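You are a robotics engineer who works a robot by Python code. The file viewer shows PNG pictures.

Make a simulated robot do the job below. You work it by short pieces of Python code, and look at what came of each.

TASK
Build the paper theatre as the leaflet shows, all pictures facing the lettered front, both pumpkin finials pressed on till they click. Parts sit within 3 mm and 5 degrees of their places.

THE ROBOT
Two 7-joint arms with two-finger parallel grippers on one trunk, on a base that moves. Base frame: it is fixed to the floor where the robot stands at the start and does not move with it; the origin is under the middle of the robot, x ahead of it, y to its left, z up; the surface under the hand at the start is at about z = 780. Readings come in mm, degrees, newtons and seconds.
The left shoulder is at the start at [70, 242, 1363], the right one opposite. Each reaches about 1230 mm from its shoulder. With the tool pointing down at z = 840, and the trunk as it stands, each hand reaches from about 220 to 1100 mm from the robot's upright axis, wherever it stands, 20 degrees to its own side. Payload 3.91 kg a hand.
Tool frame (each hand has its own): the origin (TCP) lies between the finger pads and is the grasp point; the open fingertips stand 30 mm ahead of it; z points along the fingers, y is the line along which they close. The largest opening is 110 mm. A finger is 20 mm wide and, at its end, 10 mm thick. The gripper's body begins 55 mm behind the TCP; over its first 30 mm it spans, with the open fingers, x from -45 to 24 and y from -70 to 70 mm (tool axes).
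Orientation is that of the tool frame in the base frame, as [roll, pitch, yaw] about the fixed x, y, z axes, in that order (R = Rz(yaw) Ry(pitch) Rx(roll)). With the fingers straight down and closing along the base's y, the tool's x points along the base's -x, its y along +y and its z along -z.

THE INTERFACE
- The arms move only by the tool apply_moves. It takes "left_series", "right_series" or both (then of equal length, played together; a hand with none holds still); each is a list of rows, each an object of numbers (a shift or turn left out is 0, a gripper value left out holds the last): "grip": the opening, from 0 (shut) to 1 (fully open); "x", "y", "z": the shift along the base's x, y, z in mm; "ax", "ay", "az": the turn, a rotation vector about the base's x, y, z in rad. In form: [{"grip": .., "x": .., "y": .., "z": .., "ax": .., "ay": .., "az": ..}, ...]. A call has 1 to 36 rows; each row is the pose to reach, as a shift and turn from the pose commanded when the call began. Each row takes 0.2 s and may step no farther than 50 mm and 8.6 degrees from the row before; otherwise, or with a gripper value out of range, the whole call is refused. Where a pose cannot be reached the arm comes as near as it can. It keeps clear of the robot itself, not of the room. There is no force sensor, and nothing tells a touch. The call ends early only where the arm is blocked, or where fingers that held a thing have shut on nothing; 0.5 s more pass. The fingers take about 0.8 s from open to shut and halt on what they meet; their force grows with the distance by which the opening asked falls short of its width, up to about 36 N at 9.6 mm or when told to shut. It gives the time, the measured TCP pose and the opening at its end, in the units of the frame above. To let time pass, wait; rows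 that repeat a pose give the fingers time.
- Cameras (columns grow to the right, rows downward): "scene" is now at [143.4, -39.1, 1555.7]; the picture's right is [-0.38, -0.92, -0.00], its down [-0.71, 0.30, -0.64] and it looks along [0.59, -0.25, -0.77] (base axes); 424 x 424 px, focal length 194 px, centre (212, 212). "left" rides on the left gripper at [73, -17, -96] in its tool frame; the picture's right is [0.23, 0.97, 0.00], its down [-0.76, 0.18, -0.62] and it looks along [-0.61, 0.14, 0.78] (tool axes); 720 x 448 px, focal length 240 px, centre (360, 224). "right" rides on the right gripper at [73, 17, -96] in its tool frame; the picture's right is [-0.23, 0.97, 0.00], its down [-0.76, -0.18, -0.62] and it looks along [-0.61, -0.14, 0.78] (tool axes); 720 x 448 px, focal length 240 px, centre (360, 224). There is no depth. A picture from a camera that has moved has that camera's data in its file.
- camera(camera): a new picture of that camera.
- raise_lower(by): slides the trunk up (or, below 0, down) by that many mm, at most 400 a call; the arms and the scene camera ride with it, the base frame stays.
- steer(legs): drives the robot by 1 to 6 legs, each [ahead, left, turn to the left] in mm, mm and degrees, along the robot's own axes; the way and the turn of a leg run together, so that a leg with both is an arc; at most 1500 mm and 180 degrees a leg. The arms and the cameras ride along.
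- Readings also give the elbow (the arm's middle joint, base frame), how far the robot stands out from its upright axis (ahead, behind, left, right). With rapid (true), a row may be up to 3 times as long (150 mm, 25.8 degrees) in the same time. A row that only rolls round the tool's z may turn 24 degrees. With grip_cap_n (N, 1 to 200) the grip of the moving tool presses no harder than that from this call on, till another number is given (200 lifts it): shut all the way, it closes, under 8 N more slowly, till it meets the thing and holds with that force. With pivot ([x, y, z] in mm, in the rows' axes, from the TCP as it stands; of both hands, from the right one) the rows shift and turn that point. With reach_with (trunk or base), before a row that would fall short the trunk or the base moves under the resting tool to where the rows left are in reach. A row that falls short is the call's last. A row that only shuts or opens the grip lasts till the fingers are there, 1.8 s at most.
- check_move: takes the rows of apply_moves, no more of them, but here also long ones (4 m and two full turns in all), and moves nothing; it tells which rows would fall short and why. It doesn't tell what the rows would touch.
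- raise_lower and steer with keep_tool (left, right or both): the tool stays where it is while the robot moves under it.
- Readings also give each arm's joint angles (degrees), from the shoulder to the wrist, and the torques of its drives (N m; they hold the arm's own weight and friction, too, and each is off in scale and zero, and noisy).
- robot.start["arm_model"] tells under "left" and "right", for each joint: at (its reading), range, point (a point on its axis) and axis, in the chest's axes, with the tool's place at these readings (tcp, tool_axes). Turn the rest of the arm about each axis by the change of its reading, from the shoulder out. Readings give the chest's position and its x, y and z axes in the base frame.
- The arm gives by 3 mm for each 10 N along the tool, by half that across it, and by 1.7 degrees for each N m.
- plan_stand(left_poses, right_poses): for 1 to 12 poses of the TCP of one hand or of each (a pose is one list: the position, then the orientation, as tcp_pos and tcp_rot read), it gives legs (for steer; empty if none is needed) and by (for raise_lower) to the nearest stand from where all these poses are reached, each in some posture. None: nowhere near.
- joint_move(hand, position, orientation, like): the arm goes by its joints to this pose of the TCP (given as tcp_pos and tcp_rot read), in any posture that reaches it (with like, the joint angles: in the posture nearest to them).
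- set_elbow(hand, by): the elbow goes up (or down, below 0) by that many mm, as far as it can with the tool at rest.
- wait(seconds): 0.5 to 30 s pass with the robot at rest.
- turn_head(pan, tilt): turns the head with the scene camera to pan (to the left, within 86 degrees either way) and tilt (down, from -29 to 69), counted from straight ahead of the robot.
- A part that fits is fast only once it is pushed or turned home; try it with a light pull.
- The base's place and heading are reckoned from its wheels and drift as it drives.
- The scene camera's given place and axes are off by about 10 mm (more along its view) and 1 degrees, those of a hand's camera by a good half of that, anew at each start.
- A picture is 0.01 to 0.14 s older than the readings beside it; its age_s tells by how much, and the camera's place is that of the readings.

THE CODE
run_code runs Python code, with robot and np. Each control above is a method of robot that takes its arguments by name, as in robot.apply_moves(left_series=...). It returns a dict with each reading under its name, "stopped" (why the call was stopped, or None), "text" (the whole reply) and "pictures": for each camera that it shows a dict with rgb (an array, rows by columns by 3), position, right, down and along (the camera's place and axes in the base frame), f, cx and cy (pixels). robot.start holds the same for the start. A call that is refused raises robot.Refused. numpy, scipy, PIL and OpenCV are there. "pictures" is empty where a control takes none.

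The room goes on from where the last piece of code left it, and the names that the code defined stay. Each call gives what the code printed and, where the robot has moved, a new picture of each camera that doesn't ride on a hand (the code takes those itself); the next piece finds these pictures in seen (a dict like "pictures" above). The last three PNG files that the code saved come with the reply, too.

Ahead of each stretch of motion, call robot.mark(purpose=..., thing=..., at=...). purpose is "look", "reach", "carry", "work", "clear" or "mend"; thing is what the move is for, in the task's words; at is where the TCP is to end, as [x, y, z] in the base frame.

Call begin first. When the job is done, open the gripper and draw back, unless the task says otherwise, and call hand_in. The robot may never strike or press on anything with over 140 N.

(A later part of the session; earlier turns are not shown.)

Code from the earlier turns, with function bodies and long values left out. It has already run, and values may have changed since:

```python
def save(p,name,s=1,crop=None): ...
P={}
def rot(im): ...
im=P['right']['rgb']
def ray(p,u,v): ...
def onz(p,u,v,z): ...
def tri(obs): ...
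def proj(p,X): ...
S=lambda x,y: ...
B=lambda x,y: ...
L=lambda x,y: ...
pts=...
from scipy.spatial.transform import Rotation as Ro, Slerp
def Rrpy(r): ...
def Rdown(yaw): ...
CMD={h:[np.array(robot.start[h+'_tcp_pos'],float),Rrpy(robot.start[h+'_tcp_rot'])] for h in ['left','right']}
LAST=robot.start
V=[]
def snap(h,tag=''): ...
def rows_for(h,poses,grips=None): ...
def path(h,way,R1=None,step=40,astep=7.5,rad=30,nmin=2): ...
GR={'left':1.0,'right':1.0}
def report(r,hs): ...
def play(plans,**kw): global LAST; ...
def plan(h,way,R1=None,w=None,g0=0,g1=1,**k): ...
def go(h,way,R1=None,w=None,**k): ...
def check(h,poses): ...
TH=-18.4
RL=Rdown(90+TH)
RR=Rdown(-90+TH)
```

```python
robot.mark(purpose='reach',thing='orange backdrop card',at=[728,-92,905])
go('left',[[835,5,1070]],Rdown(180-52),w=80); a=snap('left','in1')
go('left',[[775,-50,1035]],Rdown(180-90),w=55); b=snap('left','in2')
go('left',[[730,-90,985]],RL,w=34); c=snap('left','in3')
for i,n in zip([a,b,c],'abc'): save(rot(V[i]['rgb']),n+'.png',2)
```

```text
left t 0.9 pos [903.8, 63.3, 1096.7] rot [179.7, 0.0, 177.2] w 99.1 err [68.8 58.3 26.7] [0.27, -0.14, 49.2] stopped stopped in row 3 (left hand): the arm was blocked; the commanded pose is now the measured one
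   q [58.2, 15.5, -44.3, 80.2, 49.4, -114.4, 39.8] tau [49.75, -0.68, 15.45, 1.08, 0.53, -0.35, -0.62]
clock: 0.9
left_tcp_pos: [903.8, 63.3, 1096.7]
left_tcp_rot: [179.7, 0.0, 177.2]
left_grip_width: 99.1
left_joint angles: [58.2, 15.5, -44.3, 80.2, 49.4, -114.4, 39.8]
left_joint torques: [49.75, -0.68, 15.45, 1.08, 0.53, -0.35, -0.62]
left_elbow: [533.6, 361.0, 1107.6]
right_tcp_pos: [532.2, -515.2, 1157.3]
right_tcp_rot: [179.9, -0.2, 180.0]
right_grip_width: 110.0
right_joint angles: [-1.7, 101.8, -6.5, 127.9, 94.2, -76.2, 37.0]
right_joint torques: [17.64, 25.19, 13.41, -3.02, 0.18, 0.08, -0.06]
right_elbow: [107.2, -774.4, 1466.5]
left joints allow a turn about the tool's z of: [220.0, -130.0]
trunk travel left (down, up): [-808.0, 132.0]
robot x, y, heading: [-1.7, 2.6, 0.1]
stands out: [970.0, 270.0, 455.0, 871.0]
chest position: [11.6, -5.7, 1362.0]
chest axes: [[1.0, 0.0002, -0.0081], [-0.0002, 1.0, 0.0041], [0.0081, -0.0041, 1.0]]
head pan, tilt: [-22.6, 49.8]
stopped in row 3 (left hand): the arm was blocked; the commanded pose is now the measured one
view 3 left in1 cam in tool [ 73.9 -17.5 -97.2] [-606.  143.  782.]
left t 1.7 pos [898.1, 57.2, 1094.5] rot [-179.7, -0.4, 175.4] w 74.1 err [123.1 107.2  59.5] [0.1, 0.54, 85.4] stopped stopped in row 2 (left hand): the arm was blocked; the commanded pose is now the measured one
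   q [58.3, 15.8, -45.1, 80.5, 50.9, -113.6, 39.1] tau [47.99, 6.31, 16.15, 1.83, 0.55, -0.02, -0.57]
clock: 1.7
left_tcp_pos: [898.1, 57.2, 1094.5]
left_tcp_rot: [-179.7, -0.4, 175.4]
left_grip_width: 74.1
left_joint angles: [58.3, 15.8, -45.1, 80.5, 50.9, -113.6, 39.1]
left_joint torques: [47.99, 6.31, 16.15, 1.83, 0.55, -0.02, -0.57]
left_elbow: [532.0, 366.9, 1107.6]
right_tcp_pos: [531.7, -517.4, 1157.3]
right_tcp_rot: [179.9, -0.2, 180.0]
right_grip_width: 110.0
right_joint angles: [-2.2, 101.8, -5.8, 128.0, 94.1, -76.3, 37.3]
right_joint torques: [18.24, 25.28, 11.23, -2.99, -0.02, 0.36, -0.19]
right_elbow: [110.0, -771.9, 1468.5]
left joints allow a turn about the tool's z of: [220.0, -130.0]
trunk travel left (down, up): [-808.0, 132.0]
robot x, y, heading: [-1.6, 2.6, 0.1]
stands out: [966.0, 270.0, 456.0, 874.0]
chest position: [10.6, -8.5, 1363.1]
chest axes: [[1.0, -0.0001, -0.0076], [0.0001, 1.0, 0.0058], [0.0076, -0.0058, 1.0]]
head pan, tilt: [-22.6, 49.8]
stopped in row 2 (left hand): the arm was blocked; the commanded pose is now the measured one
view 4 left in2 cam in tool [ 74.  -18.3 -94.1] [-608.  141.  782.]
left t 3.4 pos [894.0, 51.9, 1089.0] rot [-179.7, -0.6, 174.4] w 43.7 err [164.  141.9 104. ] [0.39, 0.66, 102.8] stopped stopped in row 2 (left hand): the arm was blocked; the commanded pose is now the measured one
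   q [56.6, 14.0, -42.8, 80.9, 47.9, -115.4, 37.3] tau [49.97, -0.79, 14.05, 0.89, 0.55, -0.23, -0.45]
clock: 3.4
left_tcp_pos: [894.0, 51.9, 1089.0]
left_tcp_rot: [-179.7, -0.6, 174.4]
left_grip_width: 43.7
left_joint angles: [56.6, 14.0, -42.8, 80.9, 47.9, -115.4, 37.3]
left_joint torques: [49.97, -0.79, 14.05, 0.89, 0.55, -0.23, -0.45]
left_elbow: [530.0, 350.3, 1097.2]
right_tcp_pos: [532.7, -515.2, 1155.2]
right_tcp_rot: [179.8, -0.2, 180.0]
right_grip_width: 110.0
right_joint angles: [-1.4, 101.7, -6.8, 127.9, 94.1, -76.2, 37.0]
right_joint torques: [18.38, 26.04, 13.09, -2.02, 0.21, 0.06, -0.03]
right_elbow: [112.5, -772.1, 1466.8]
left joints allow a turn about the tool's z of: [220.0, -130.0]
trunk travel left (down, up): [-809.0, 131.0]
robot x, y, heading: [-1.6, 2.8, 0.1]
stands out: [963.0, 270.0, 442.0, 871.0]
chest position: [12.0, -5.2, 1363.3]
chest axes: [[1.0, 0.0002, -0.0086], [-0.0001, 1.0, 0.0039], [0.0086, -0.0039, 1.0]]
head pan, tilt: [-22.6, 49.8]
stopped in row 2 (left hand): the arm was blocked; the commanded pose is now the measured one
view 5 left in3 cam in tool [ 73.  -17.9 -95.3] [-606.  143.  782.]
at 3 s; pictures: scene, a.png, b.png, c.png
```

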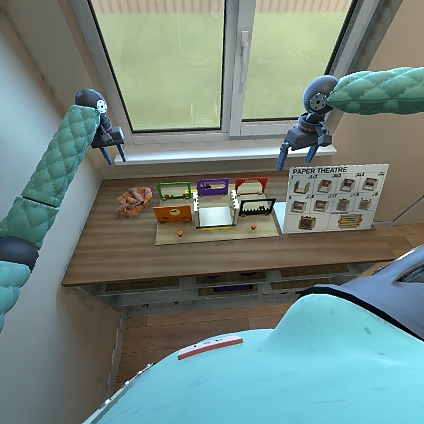

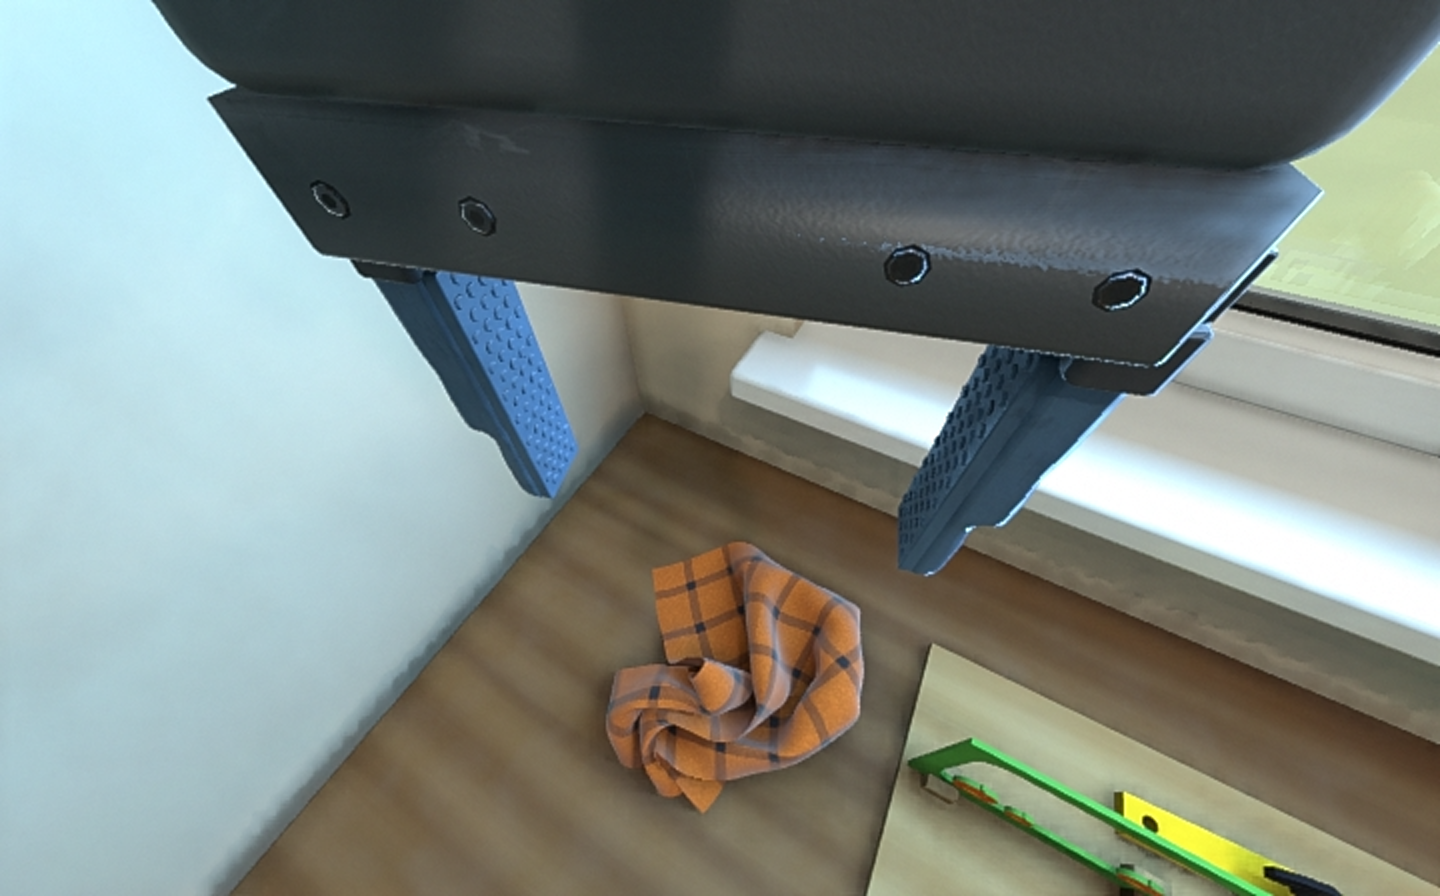

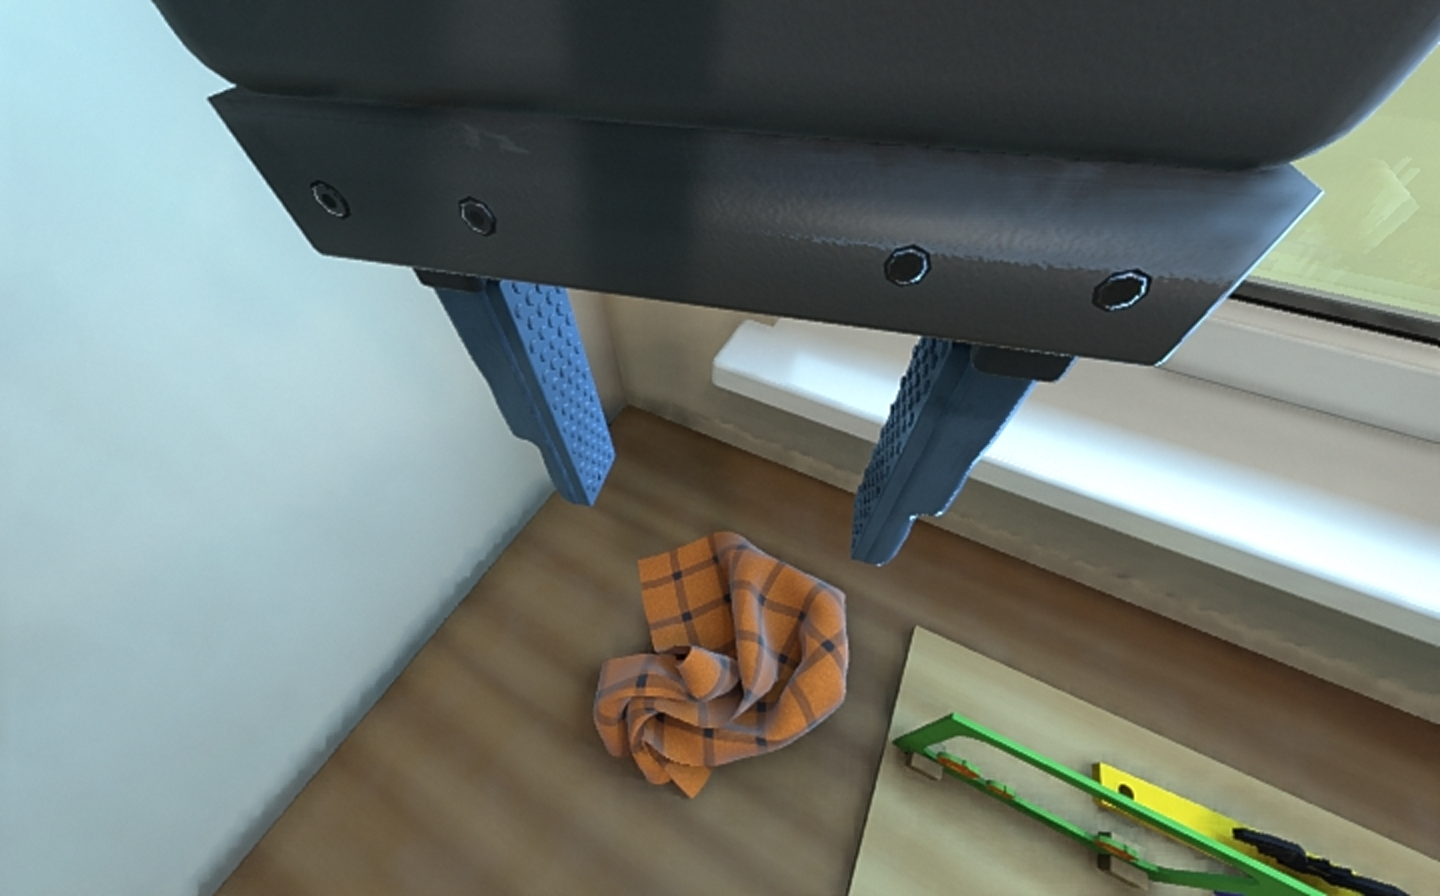

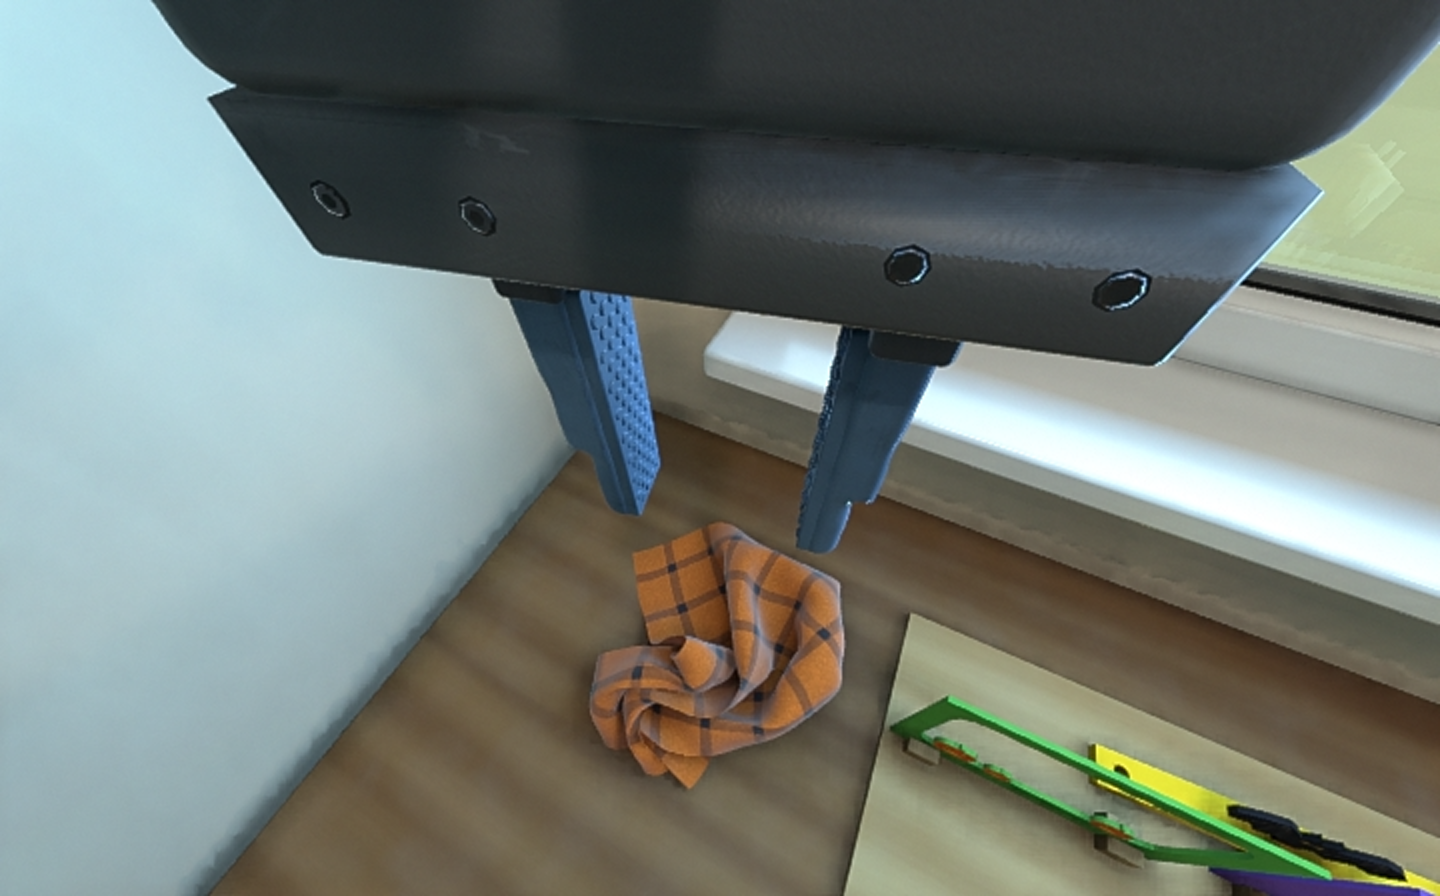

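```python
CMD['left']=[np.array(LAST['left_tcp_pos'],float),Rrpy(LAST['left_tcp_rot'])]
class Stop(Exception):pass
def play(plans,**kw):
    global LAST
    n=max(len(v[0]) for v in plans.values());args={}
    for h,(poses,grips) in plans.items():
        poses=poses+[poses[-1]]*(n-len(poses))
        if grips is not None: grips=list(grips)+[grips[-1]]*(n-len(grips))
        args[h+'_series']=rows_for(h,poses,grips)
    r=robot.apply_moves(**args,**kw);LAST=r
    for h,(poses,grips) in plans.items():
        CMD[h]=[np.array(poses[-1][0]),poses[-1][1]]
        if grips is not None and grips[-1] is not None: GR[h]=grips[-1]
    report(r,plans.keys())
    for h in plans: print('   elbow',r[h+'_elbow'],'uv',toT(r[h+'_elbow']))
    if r['stopped']:
        print(r['text'])
        for h in plans: CMD[h]=[np.array(r[h+'_tcp_pos'],float),Rrpy(r[h+'_tcp_rot'])]
        raise Stop(r['stopped'])
    return r
RT=Ro.from_euler('z',TH,degrees=True)
def toT(p): return RT.inv().apply(np.array(p,float))
def frT(p): return RT.apply(np.array(p,float))
for q in [L(780,478),L(1220,0),L(1000,240)]: print(toT(onz(*q,780)))
for q in [(62,286),(103,180),(396,260)]: print('scene',toT(onz(P['scene'],*q,780)))
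for q in [(123,313),(106,398),(130,313),(116,385)]: print('floor',toT(onz(P['scene'],*q,0)))
for e in [[530.7, 351.4, 1103.9],[533.6, 361.0, 1107.6],[532.0, 366.9, 1107.6],[70,242,1363],[70,-242,1363]]: print(toT(e))
i=snap('scene');save(V[i],'a.png',3)
```

```text
[1059.   568.7  780. ]
[580.4 567.1 780. ]
[750.1 568.3 780. ]
scene [455.2 578.7 780. ]
scene [1086.9  596.1  780. ]
scene [ 464.2 -808.9  780. ]
floor [531.1 629.    0. ]
floor [ 82.5 629.5   0. ]
floor [527.4 578.2   0. ]
floor [135.7 585.3   0. ]
[ 392.6  500.9 1103.9]
[ 392.4  511.  1107.6]
[ 389.   516.1 1107.6]
[ -10.   251.7 1363. ]
[ 142.8 -207.5 1363. ]
at 3 s; pictures: a.png
```

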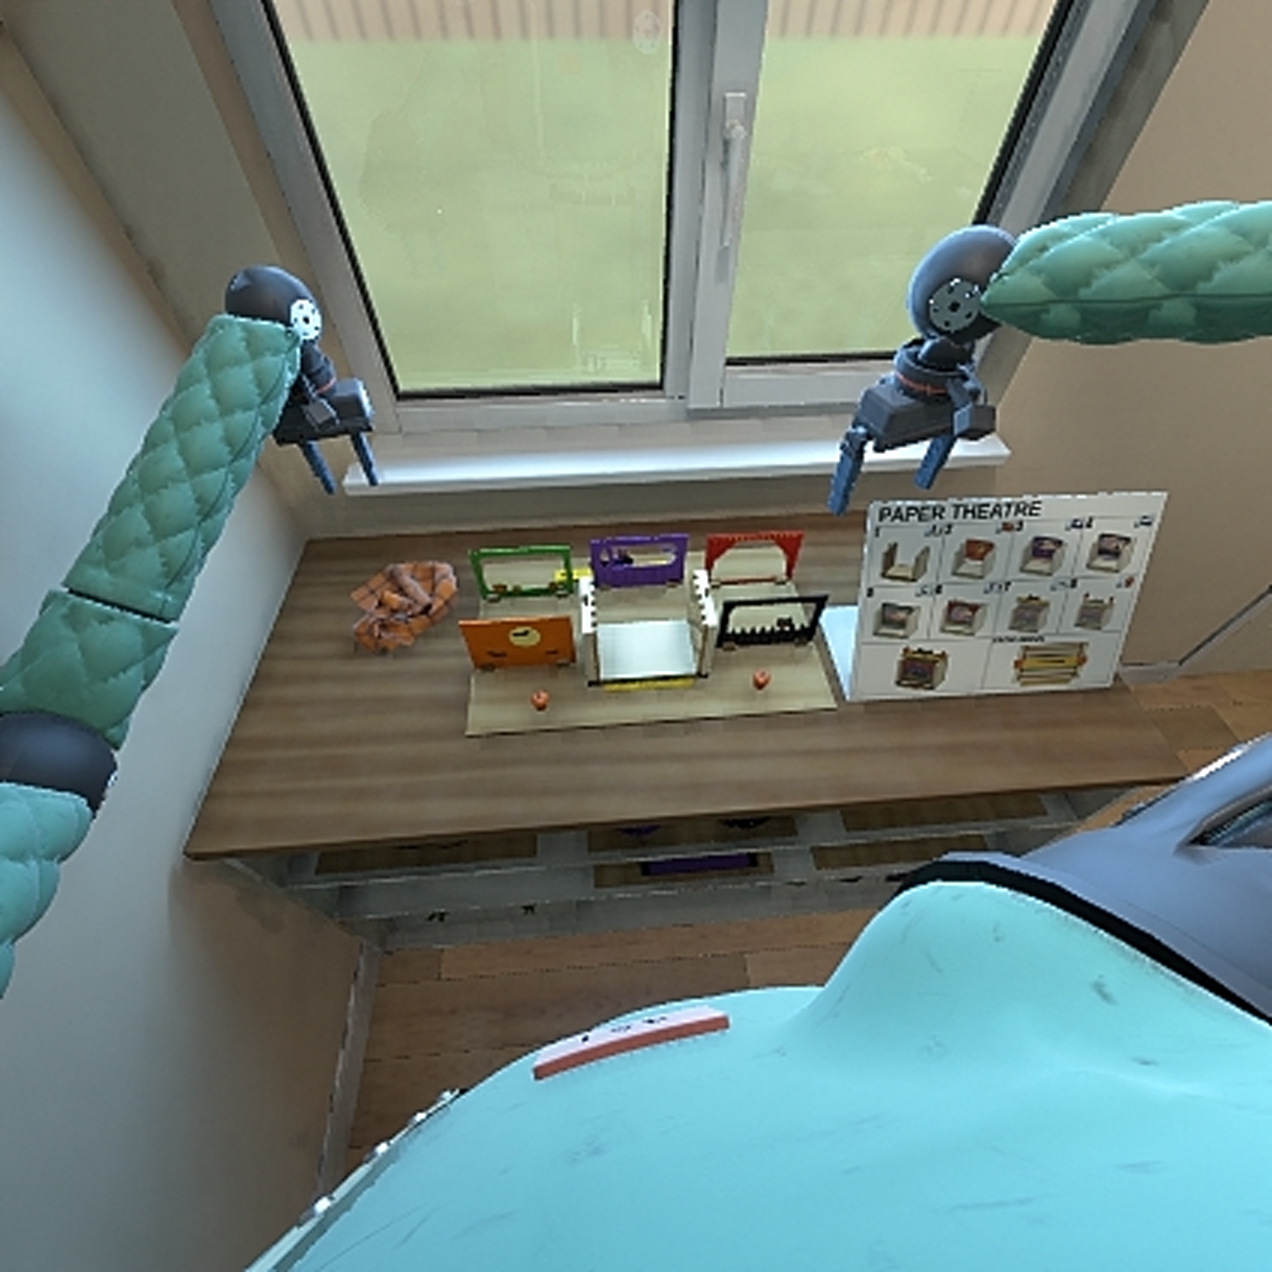

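```python
robot.mark(purpose='look',thing='free room to the right of the robot',at=list(map(float,CMD['left'][0])))
LAST=robot.turn_head(pan=-80,tilt=25)
i=snap('scene');save(V[i],'a.png',3)
print(toT(tri([S(947,138),(P['right'],620/2,443/2)])[0]))
```

```text
[ 762.2 -361.4 1054.9]
at 5 s; pictures: scene, a.png
```

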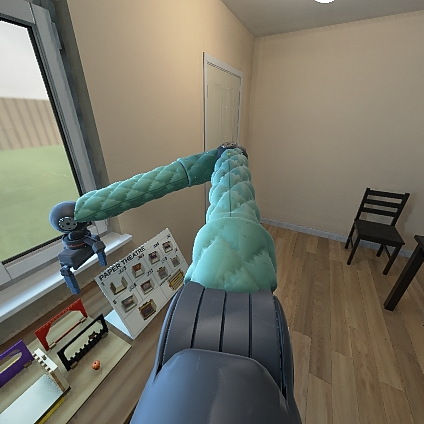

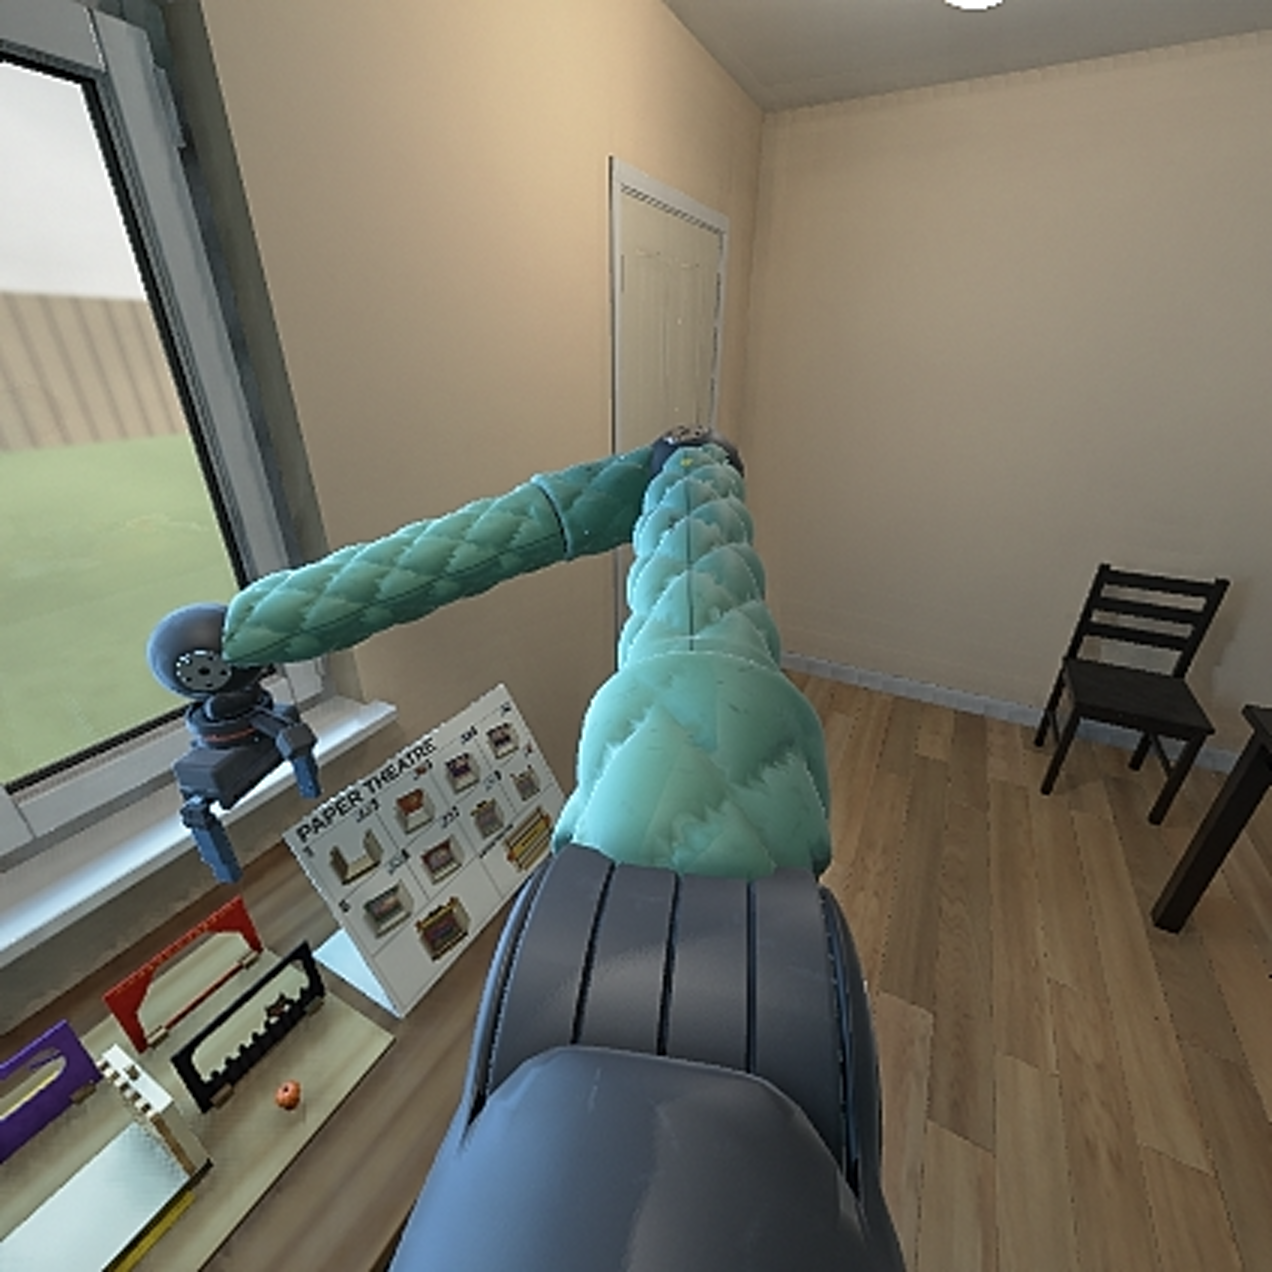

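```python
robot.mark(purpose='mend',thing='stand clear of the left wall, square to the theatre',at=list(map(float,frT([896,-211,1089]))))
LAST=robot.steer(legs=[[-35,-258,-18.4]])
print(LAST['text'])
if not LAST['stopped']:
    LAST=robot.turn_head(pan=16,tilt=48)
for h in ['left','right']: CMD[h]=[np.array(LAST[h+'_tcp_pos'],float),Rrpy(LAST[h+'_tcp_rot'])]
print(toT(CMD['left'][0]),toT(LAST['left_elbow']))
i=snap('scene');save(V[i],'a.png',3)
i=snap('left','afterbase');save(rot(V[i]['rgb']),'b.png',2)
i=snap('right','afterbase');save(rot(V[i]['rgb']),'c.png',2)
```

```text
clock: 8.1
left_tcp_pos: [792.1, -475.1, 1087.8]
left_tcp_rot: [-179.9, -0.6, 156.5]
left_grip_width: 43.7
left_joint angles: [56.6, 14.1, -42.8, 80.9, 47.9, -115.4, 37.3]
left_joint torques: [49.56, -1.33, 13.37, 2.52, 0.82, -0.2, -0.62]
left_elbow: [534.5, -77.1, 1094.9]
right_tcp_pos: [273.3, -903.5, 1156.4]
right_tcp_rot: [180.0, -0.2, 162.0]
right_grip_width: 110.0
right_joint angles: [-1.9, 101.1, -5.9, 127.9, 93.8, -76.9, 37.2]
right_joint torques: [17.94, 26.55, 12.46, -2.81, 0.11, 0.11, 0.01]
right_elbow: [-208.1, -1024.9, 1464.0]
trunk travel left (down, up): [-809.0, 131.0]
robot x, y, heading: [-77.5, -250.5, -17.9]
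stands out: [963.0, 270.0, 442.0, 872.0]
chest position: [-65.4, -258.7, 1363.0]
chest axes: [[0.9515, -0.3075, -0.0083], [0.3075, 0.9515, 0.0042], [0.0066, -0.0065, 1.0]]
head pan, tilt: [-80.1, 24.9]
[ 901.6 -200.3 1087.8] [ 531.5   95.6 1094.9]
view 9 left afterbase cam in tool [ 73.2 -17.3 -98.4] [-607.  143.  782.]
view 10 right afterbase cam in tool [ 72.8  15.8 -94.3] [-607. -140.  783.]
at 10 s; pictures: scene, a.png, b.png, c.png
```

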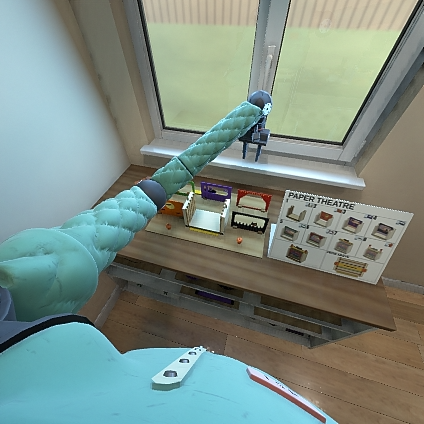

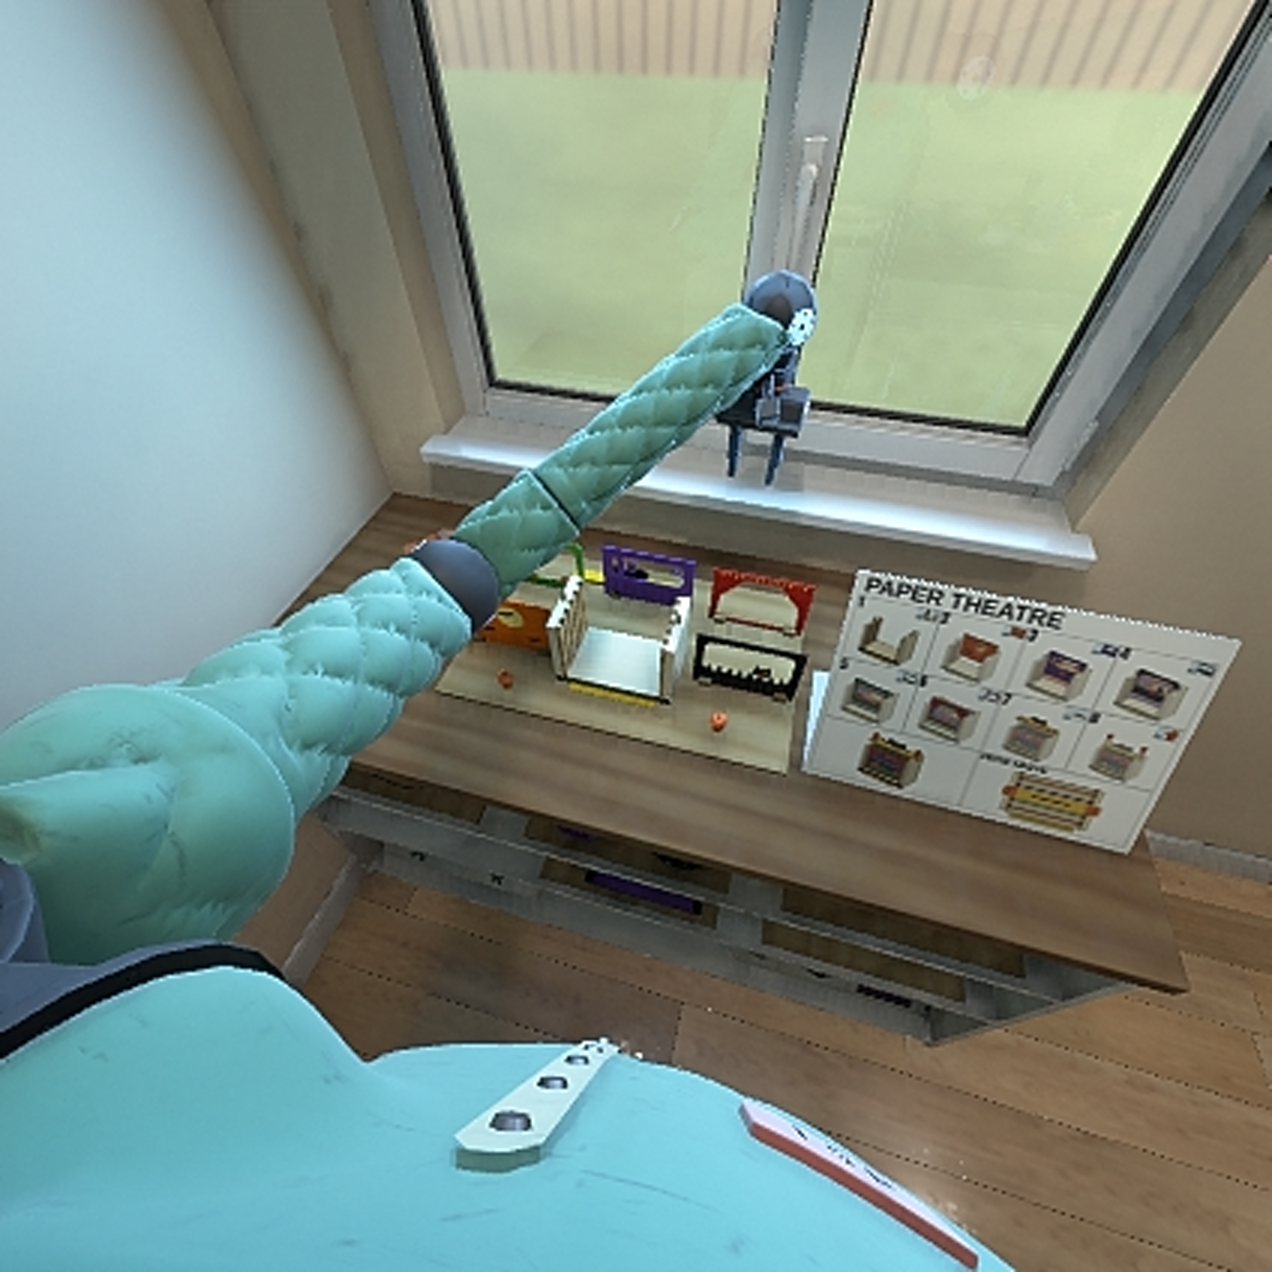

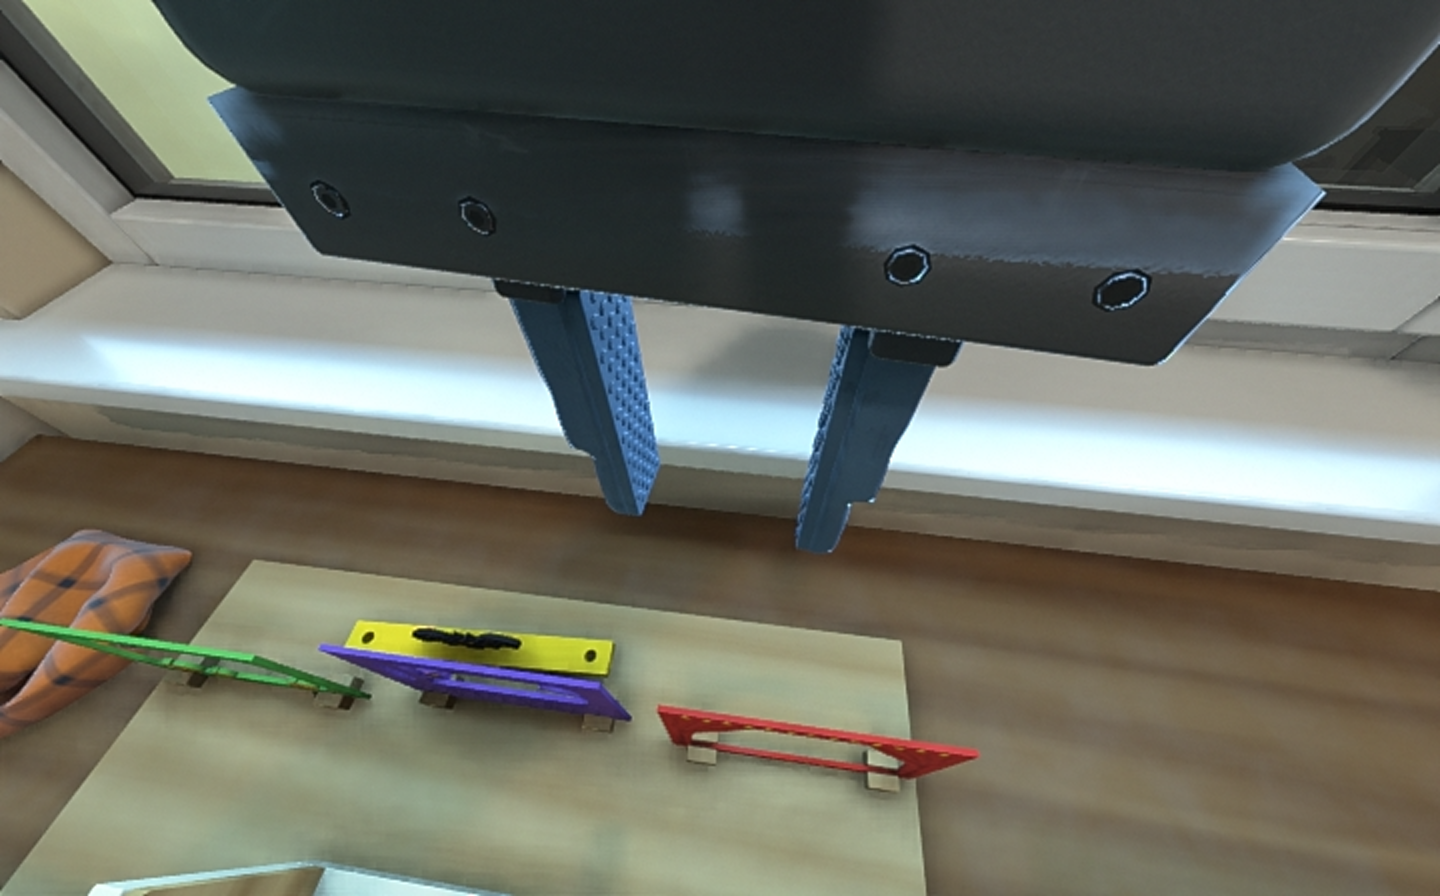

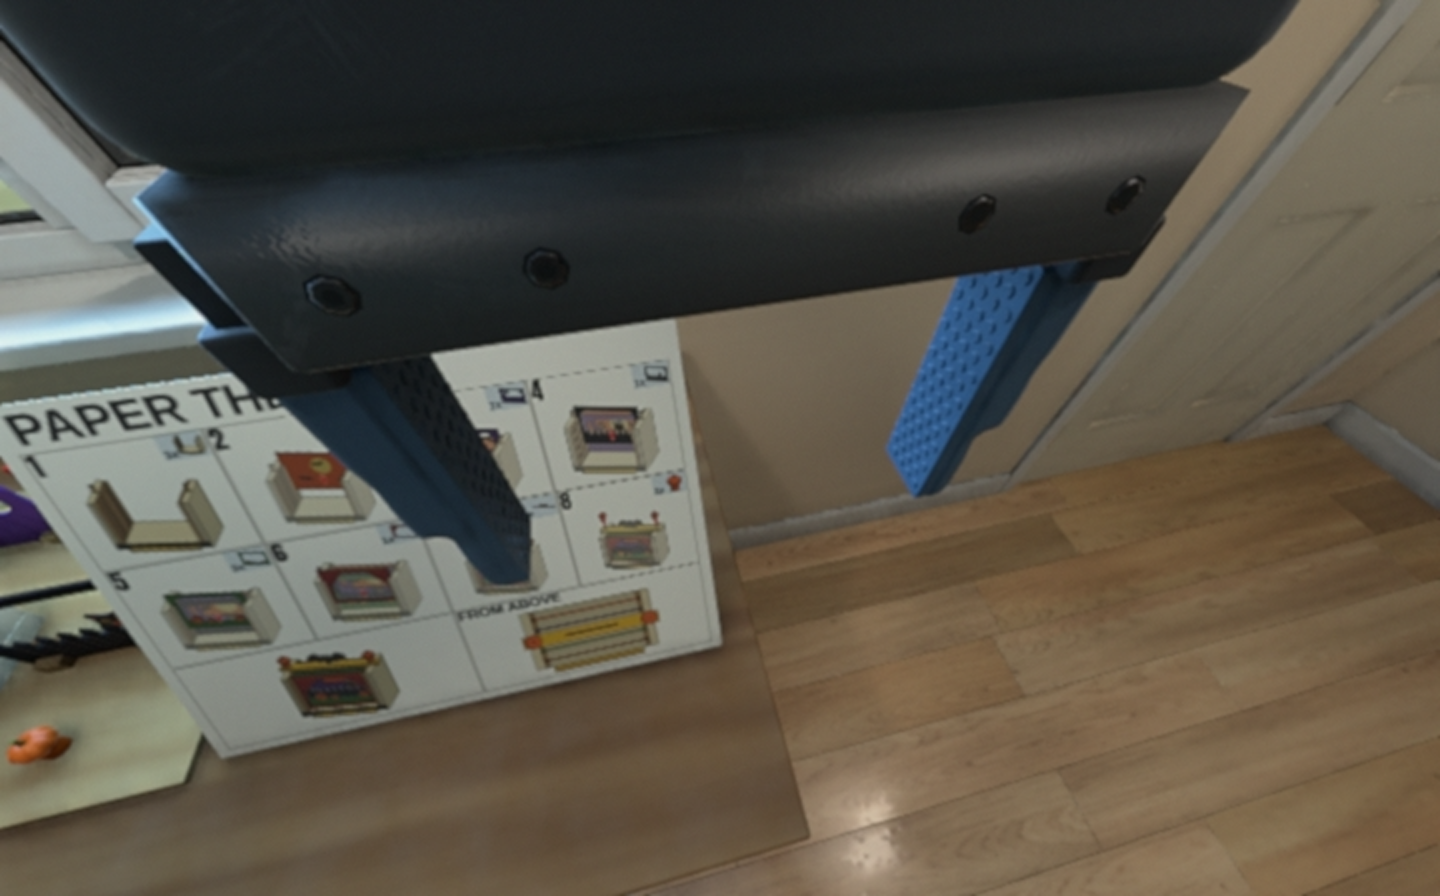

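```python
GR['left']=43.7/110
robot.mark(purpose='reach',thing='orange backdrop card',at=[728,-92,905])
go('left',[frT([775,-105,1055])],Rdown(133)); a=snap('left','in1')
go('left',[frT([730,20,1025])],Rdown(100),w=34); b=snap('left','in2')
go('left',[frT([720,135,985])],RL); c=snap('left','in3')
for i,n in zip([a,b,c],'abc'): save(rot(V[i]['rgb']),n+'.png',2)
```

```text
left t 12.5 pos [701.2, -342.6, 1058.2] rot [179.9, 0.0, 133.1] w 43.7 err [-1.   1.7  3.2] [0.07, -0.07, 0.1] stopped None
   q [61.3, 38.2, -63.9, 103.7, 69.4, -101.6, 29.1] tau [43.92, 4.63, 19.75, -3.66, 0.94, -0.22, -0.69]
   elbow [540.5, 130.2, 1161.8] uv [ 471.8  294.2 1161.8]
view 11 left in1 cam in tool [ 72.7 -19.7 -97.1] [-607.  142.  782.]
left t 14.2 pos [696.9, -210.6, 1028.3] rot [180.0, 0.3, 99.9] w 33.9 err [-2.1  0.8  3.3] [-0.3, -0.05, -0.1] stopped None
   q [58.9, 52.5, -65.9, 109.8, 71.9, -94.3, -9.6] tau [34.85, 9.97, 20.81, -2.78, 0.59, -0.2, -0.55]
   elbow [492.7, 250.7, 1195.2] uv [ 388.4  393.4 1195.2]
view 12 left in2 cam in tool [ 72.2 -17.9 -97. ] [-605.  144.  783.]
left t 15.7 pos [726.8, -98.3, 986.4] rot [-179.8, 0.0, 71.8] w 33.9 err [1.  0.9 1.4] [0.06, 0.19, 0.2] stopped None
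   q [56.0, 61.6, -67.0, 107.0, 72.9, -87.3, -47.6] tau [34.14, 15.95, 20.48, -3.78, 0.67, -0.33, -0.67]
   elbow [441.4, 318.7, 1215.0] uv [ 318.2  441.7 1215. ]
view 13 left in3 cam in tool [ 71.7 -19.  -97.2] [-607.  142.  782.]
at 16 s; pictures: scene, a.png, b.png, c.png
```

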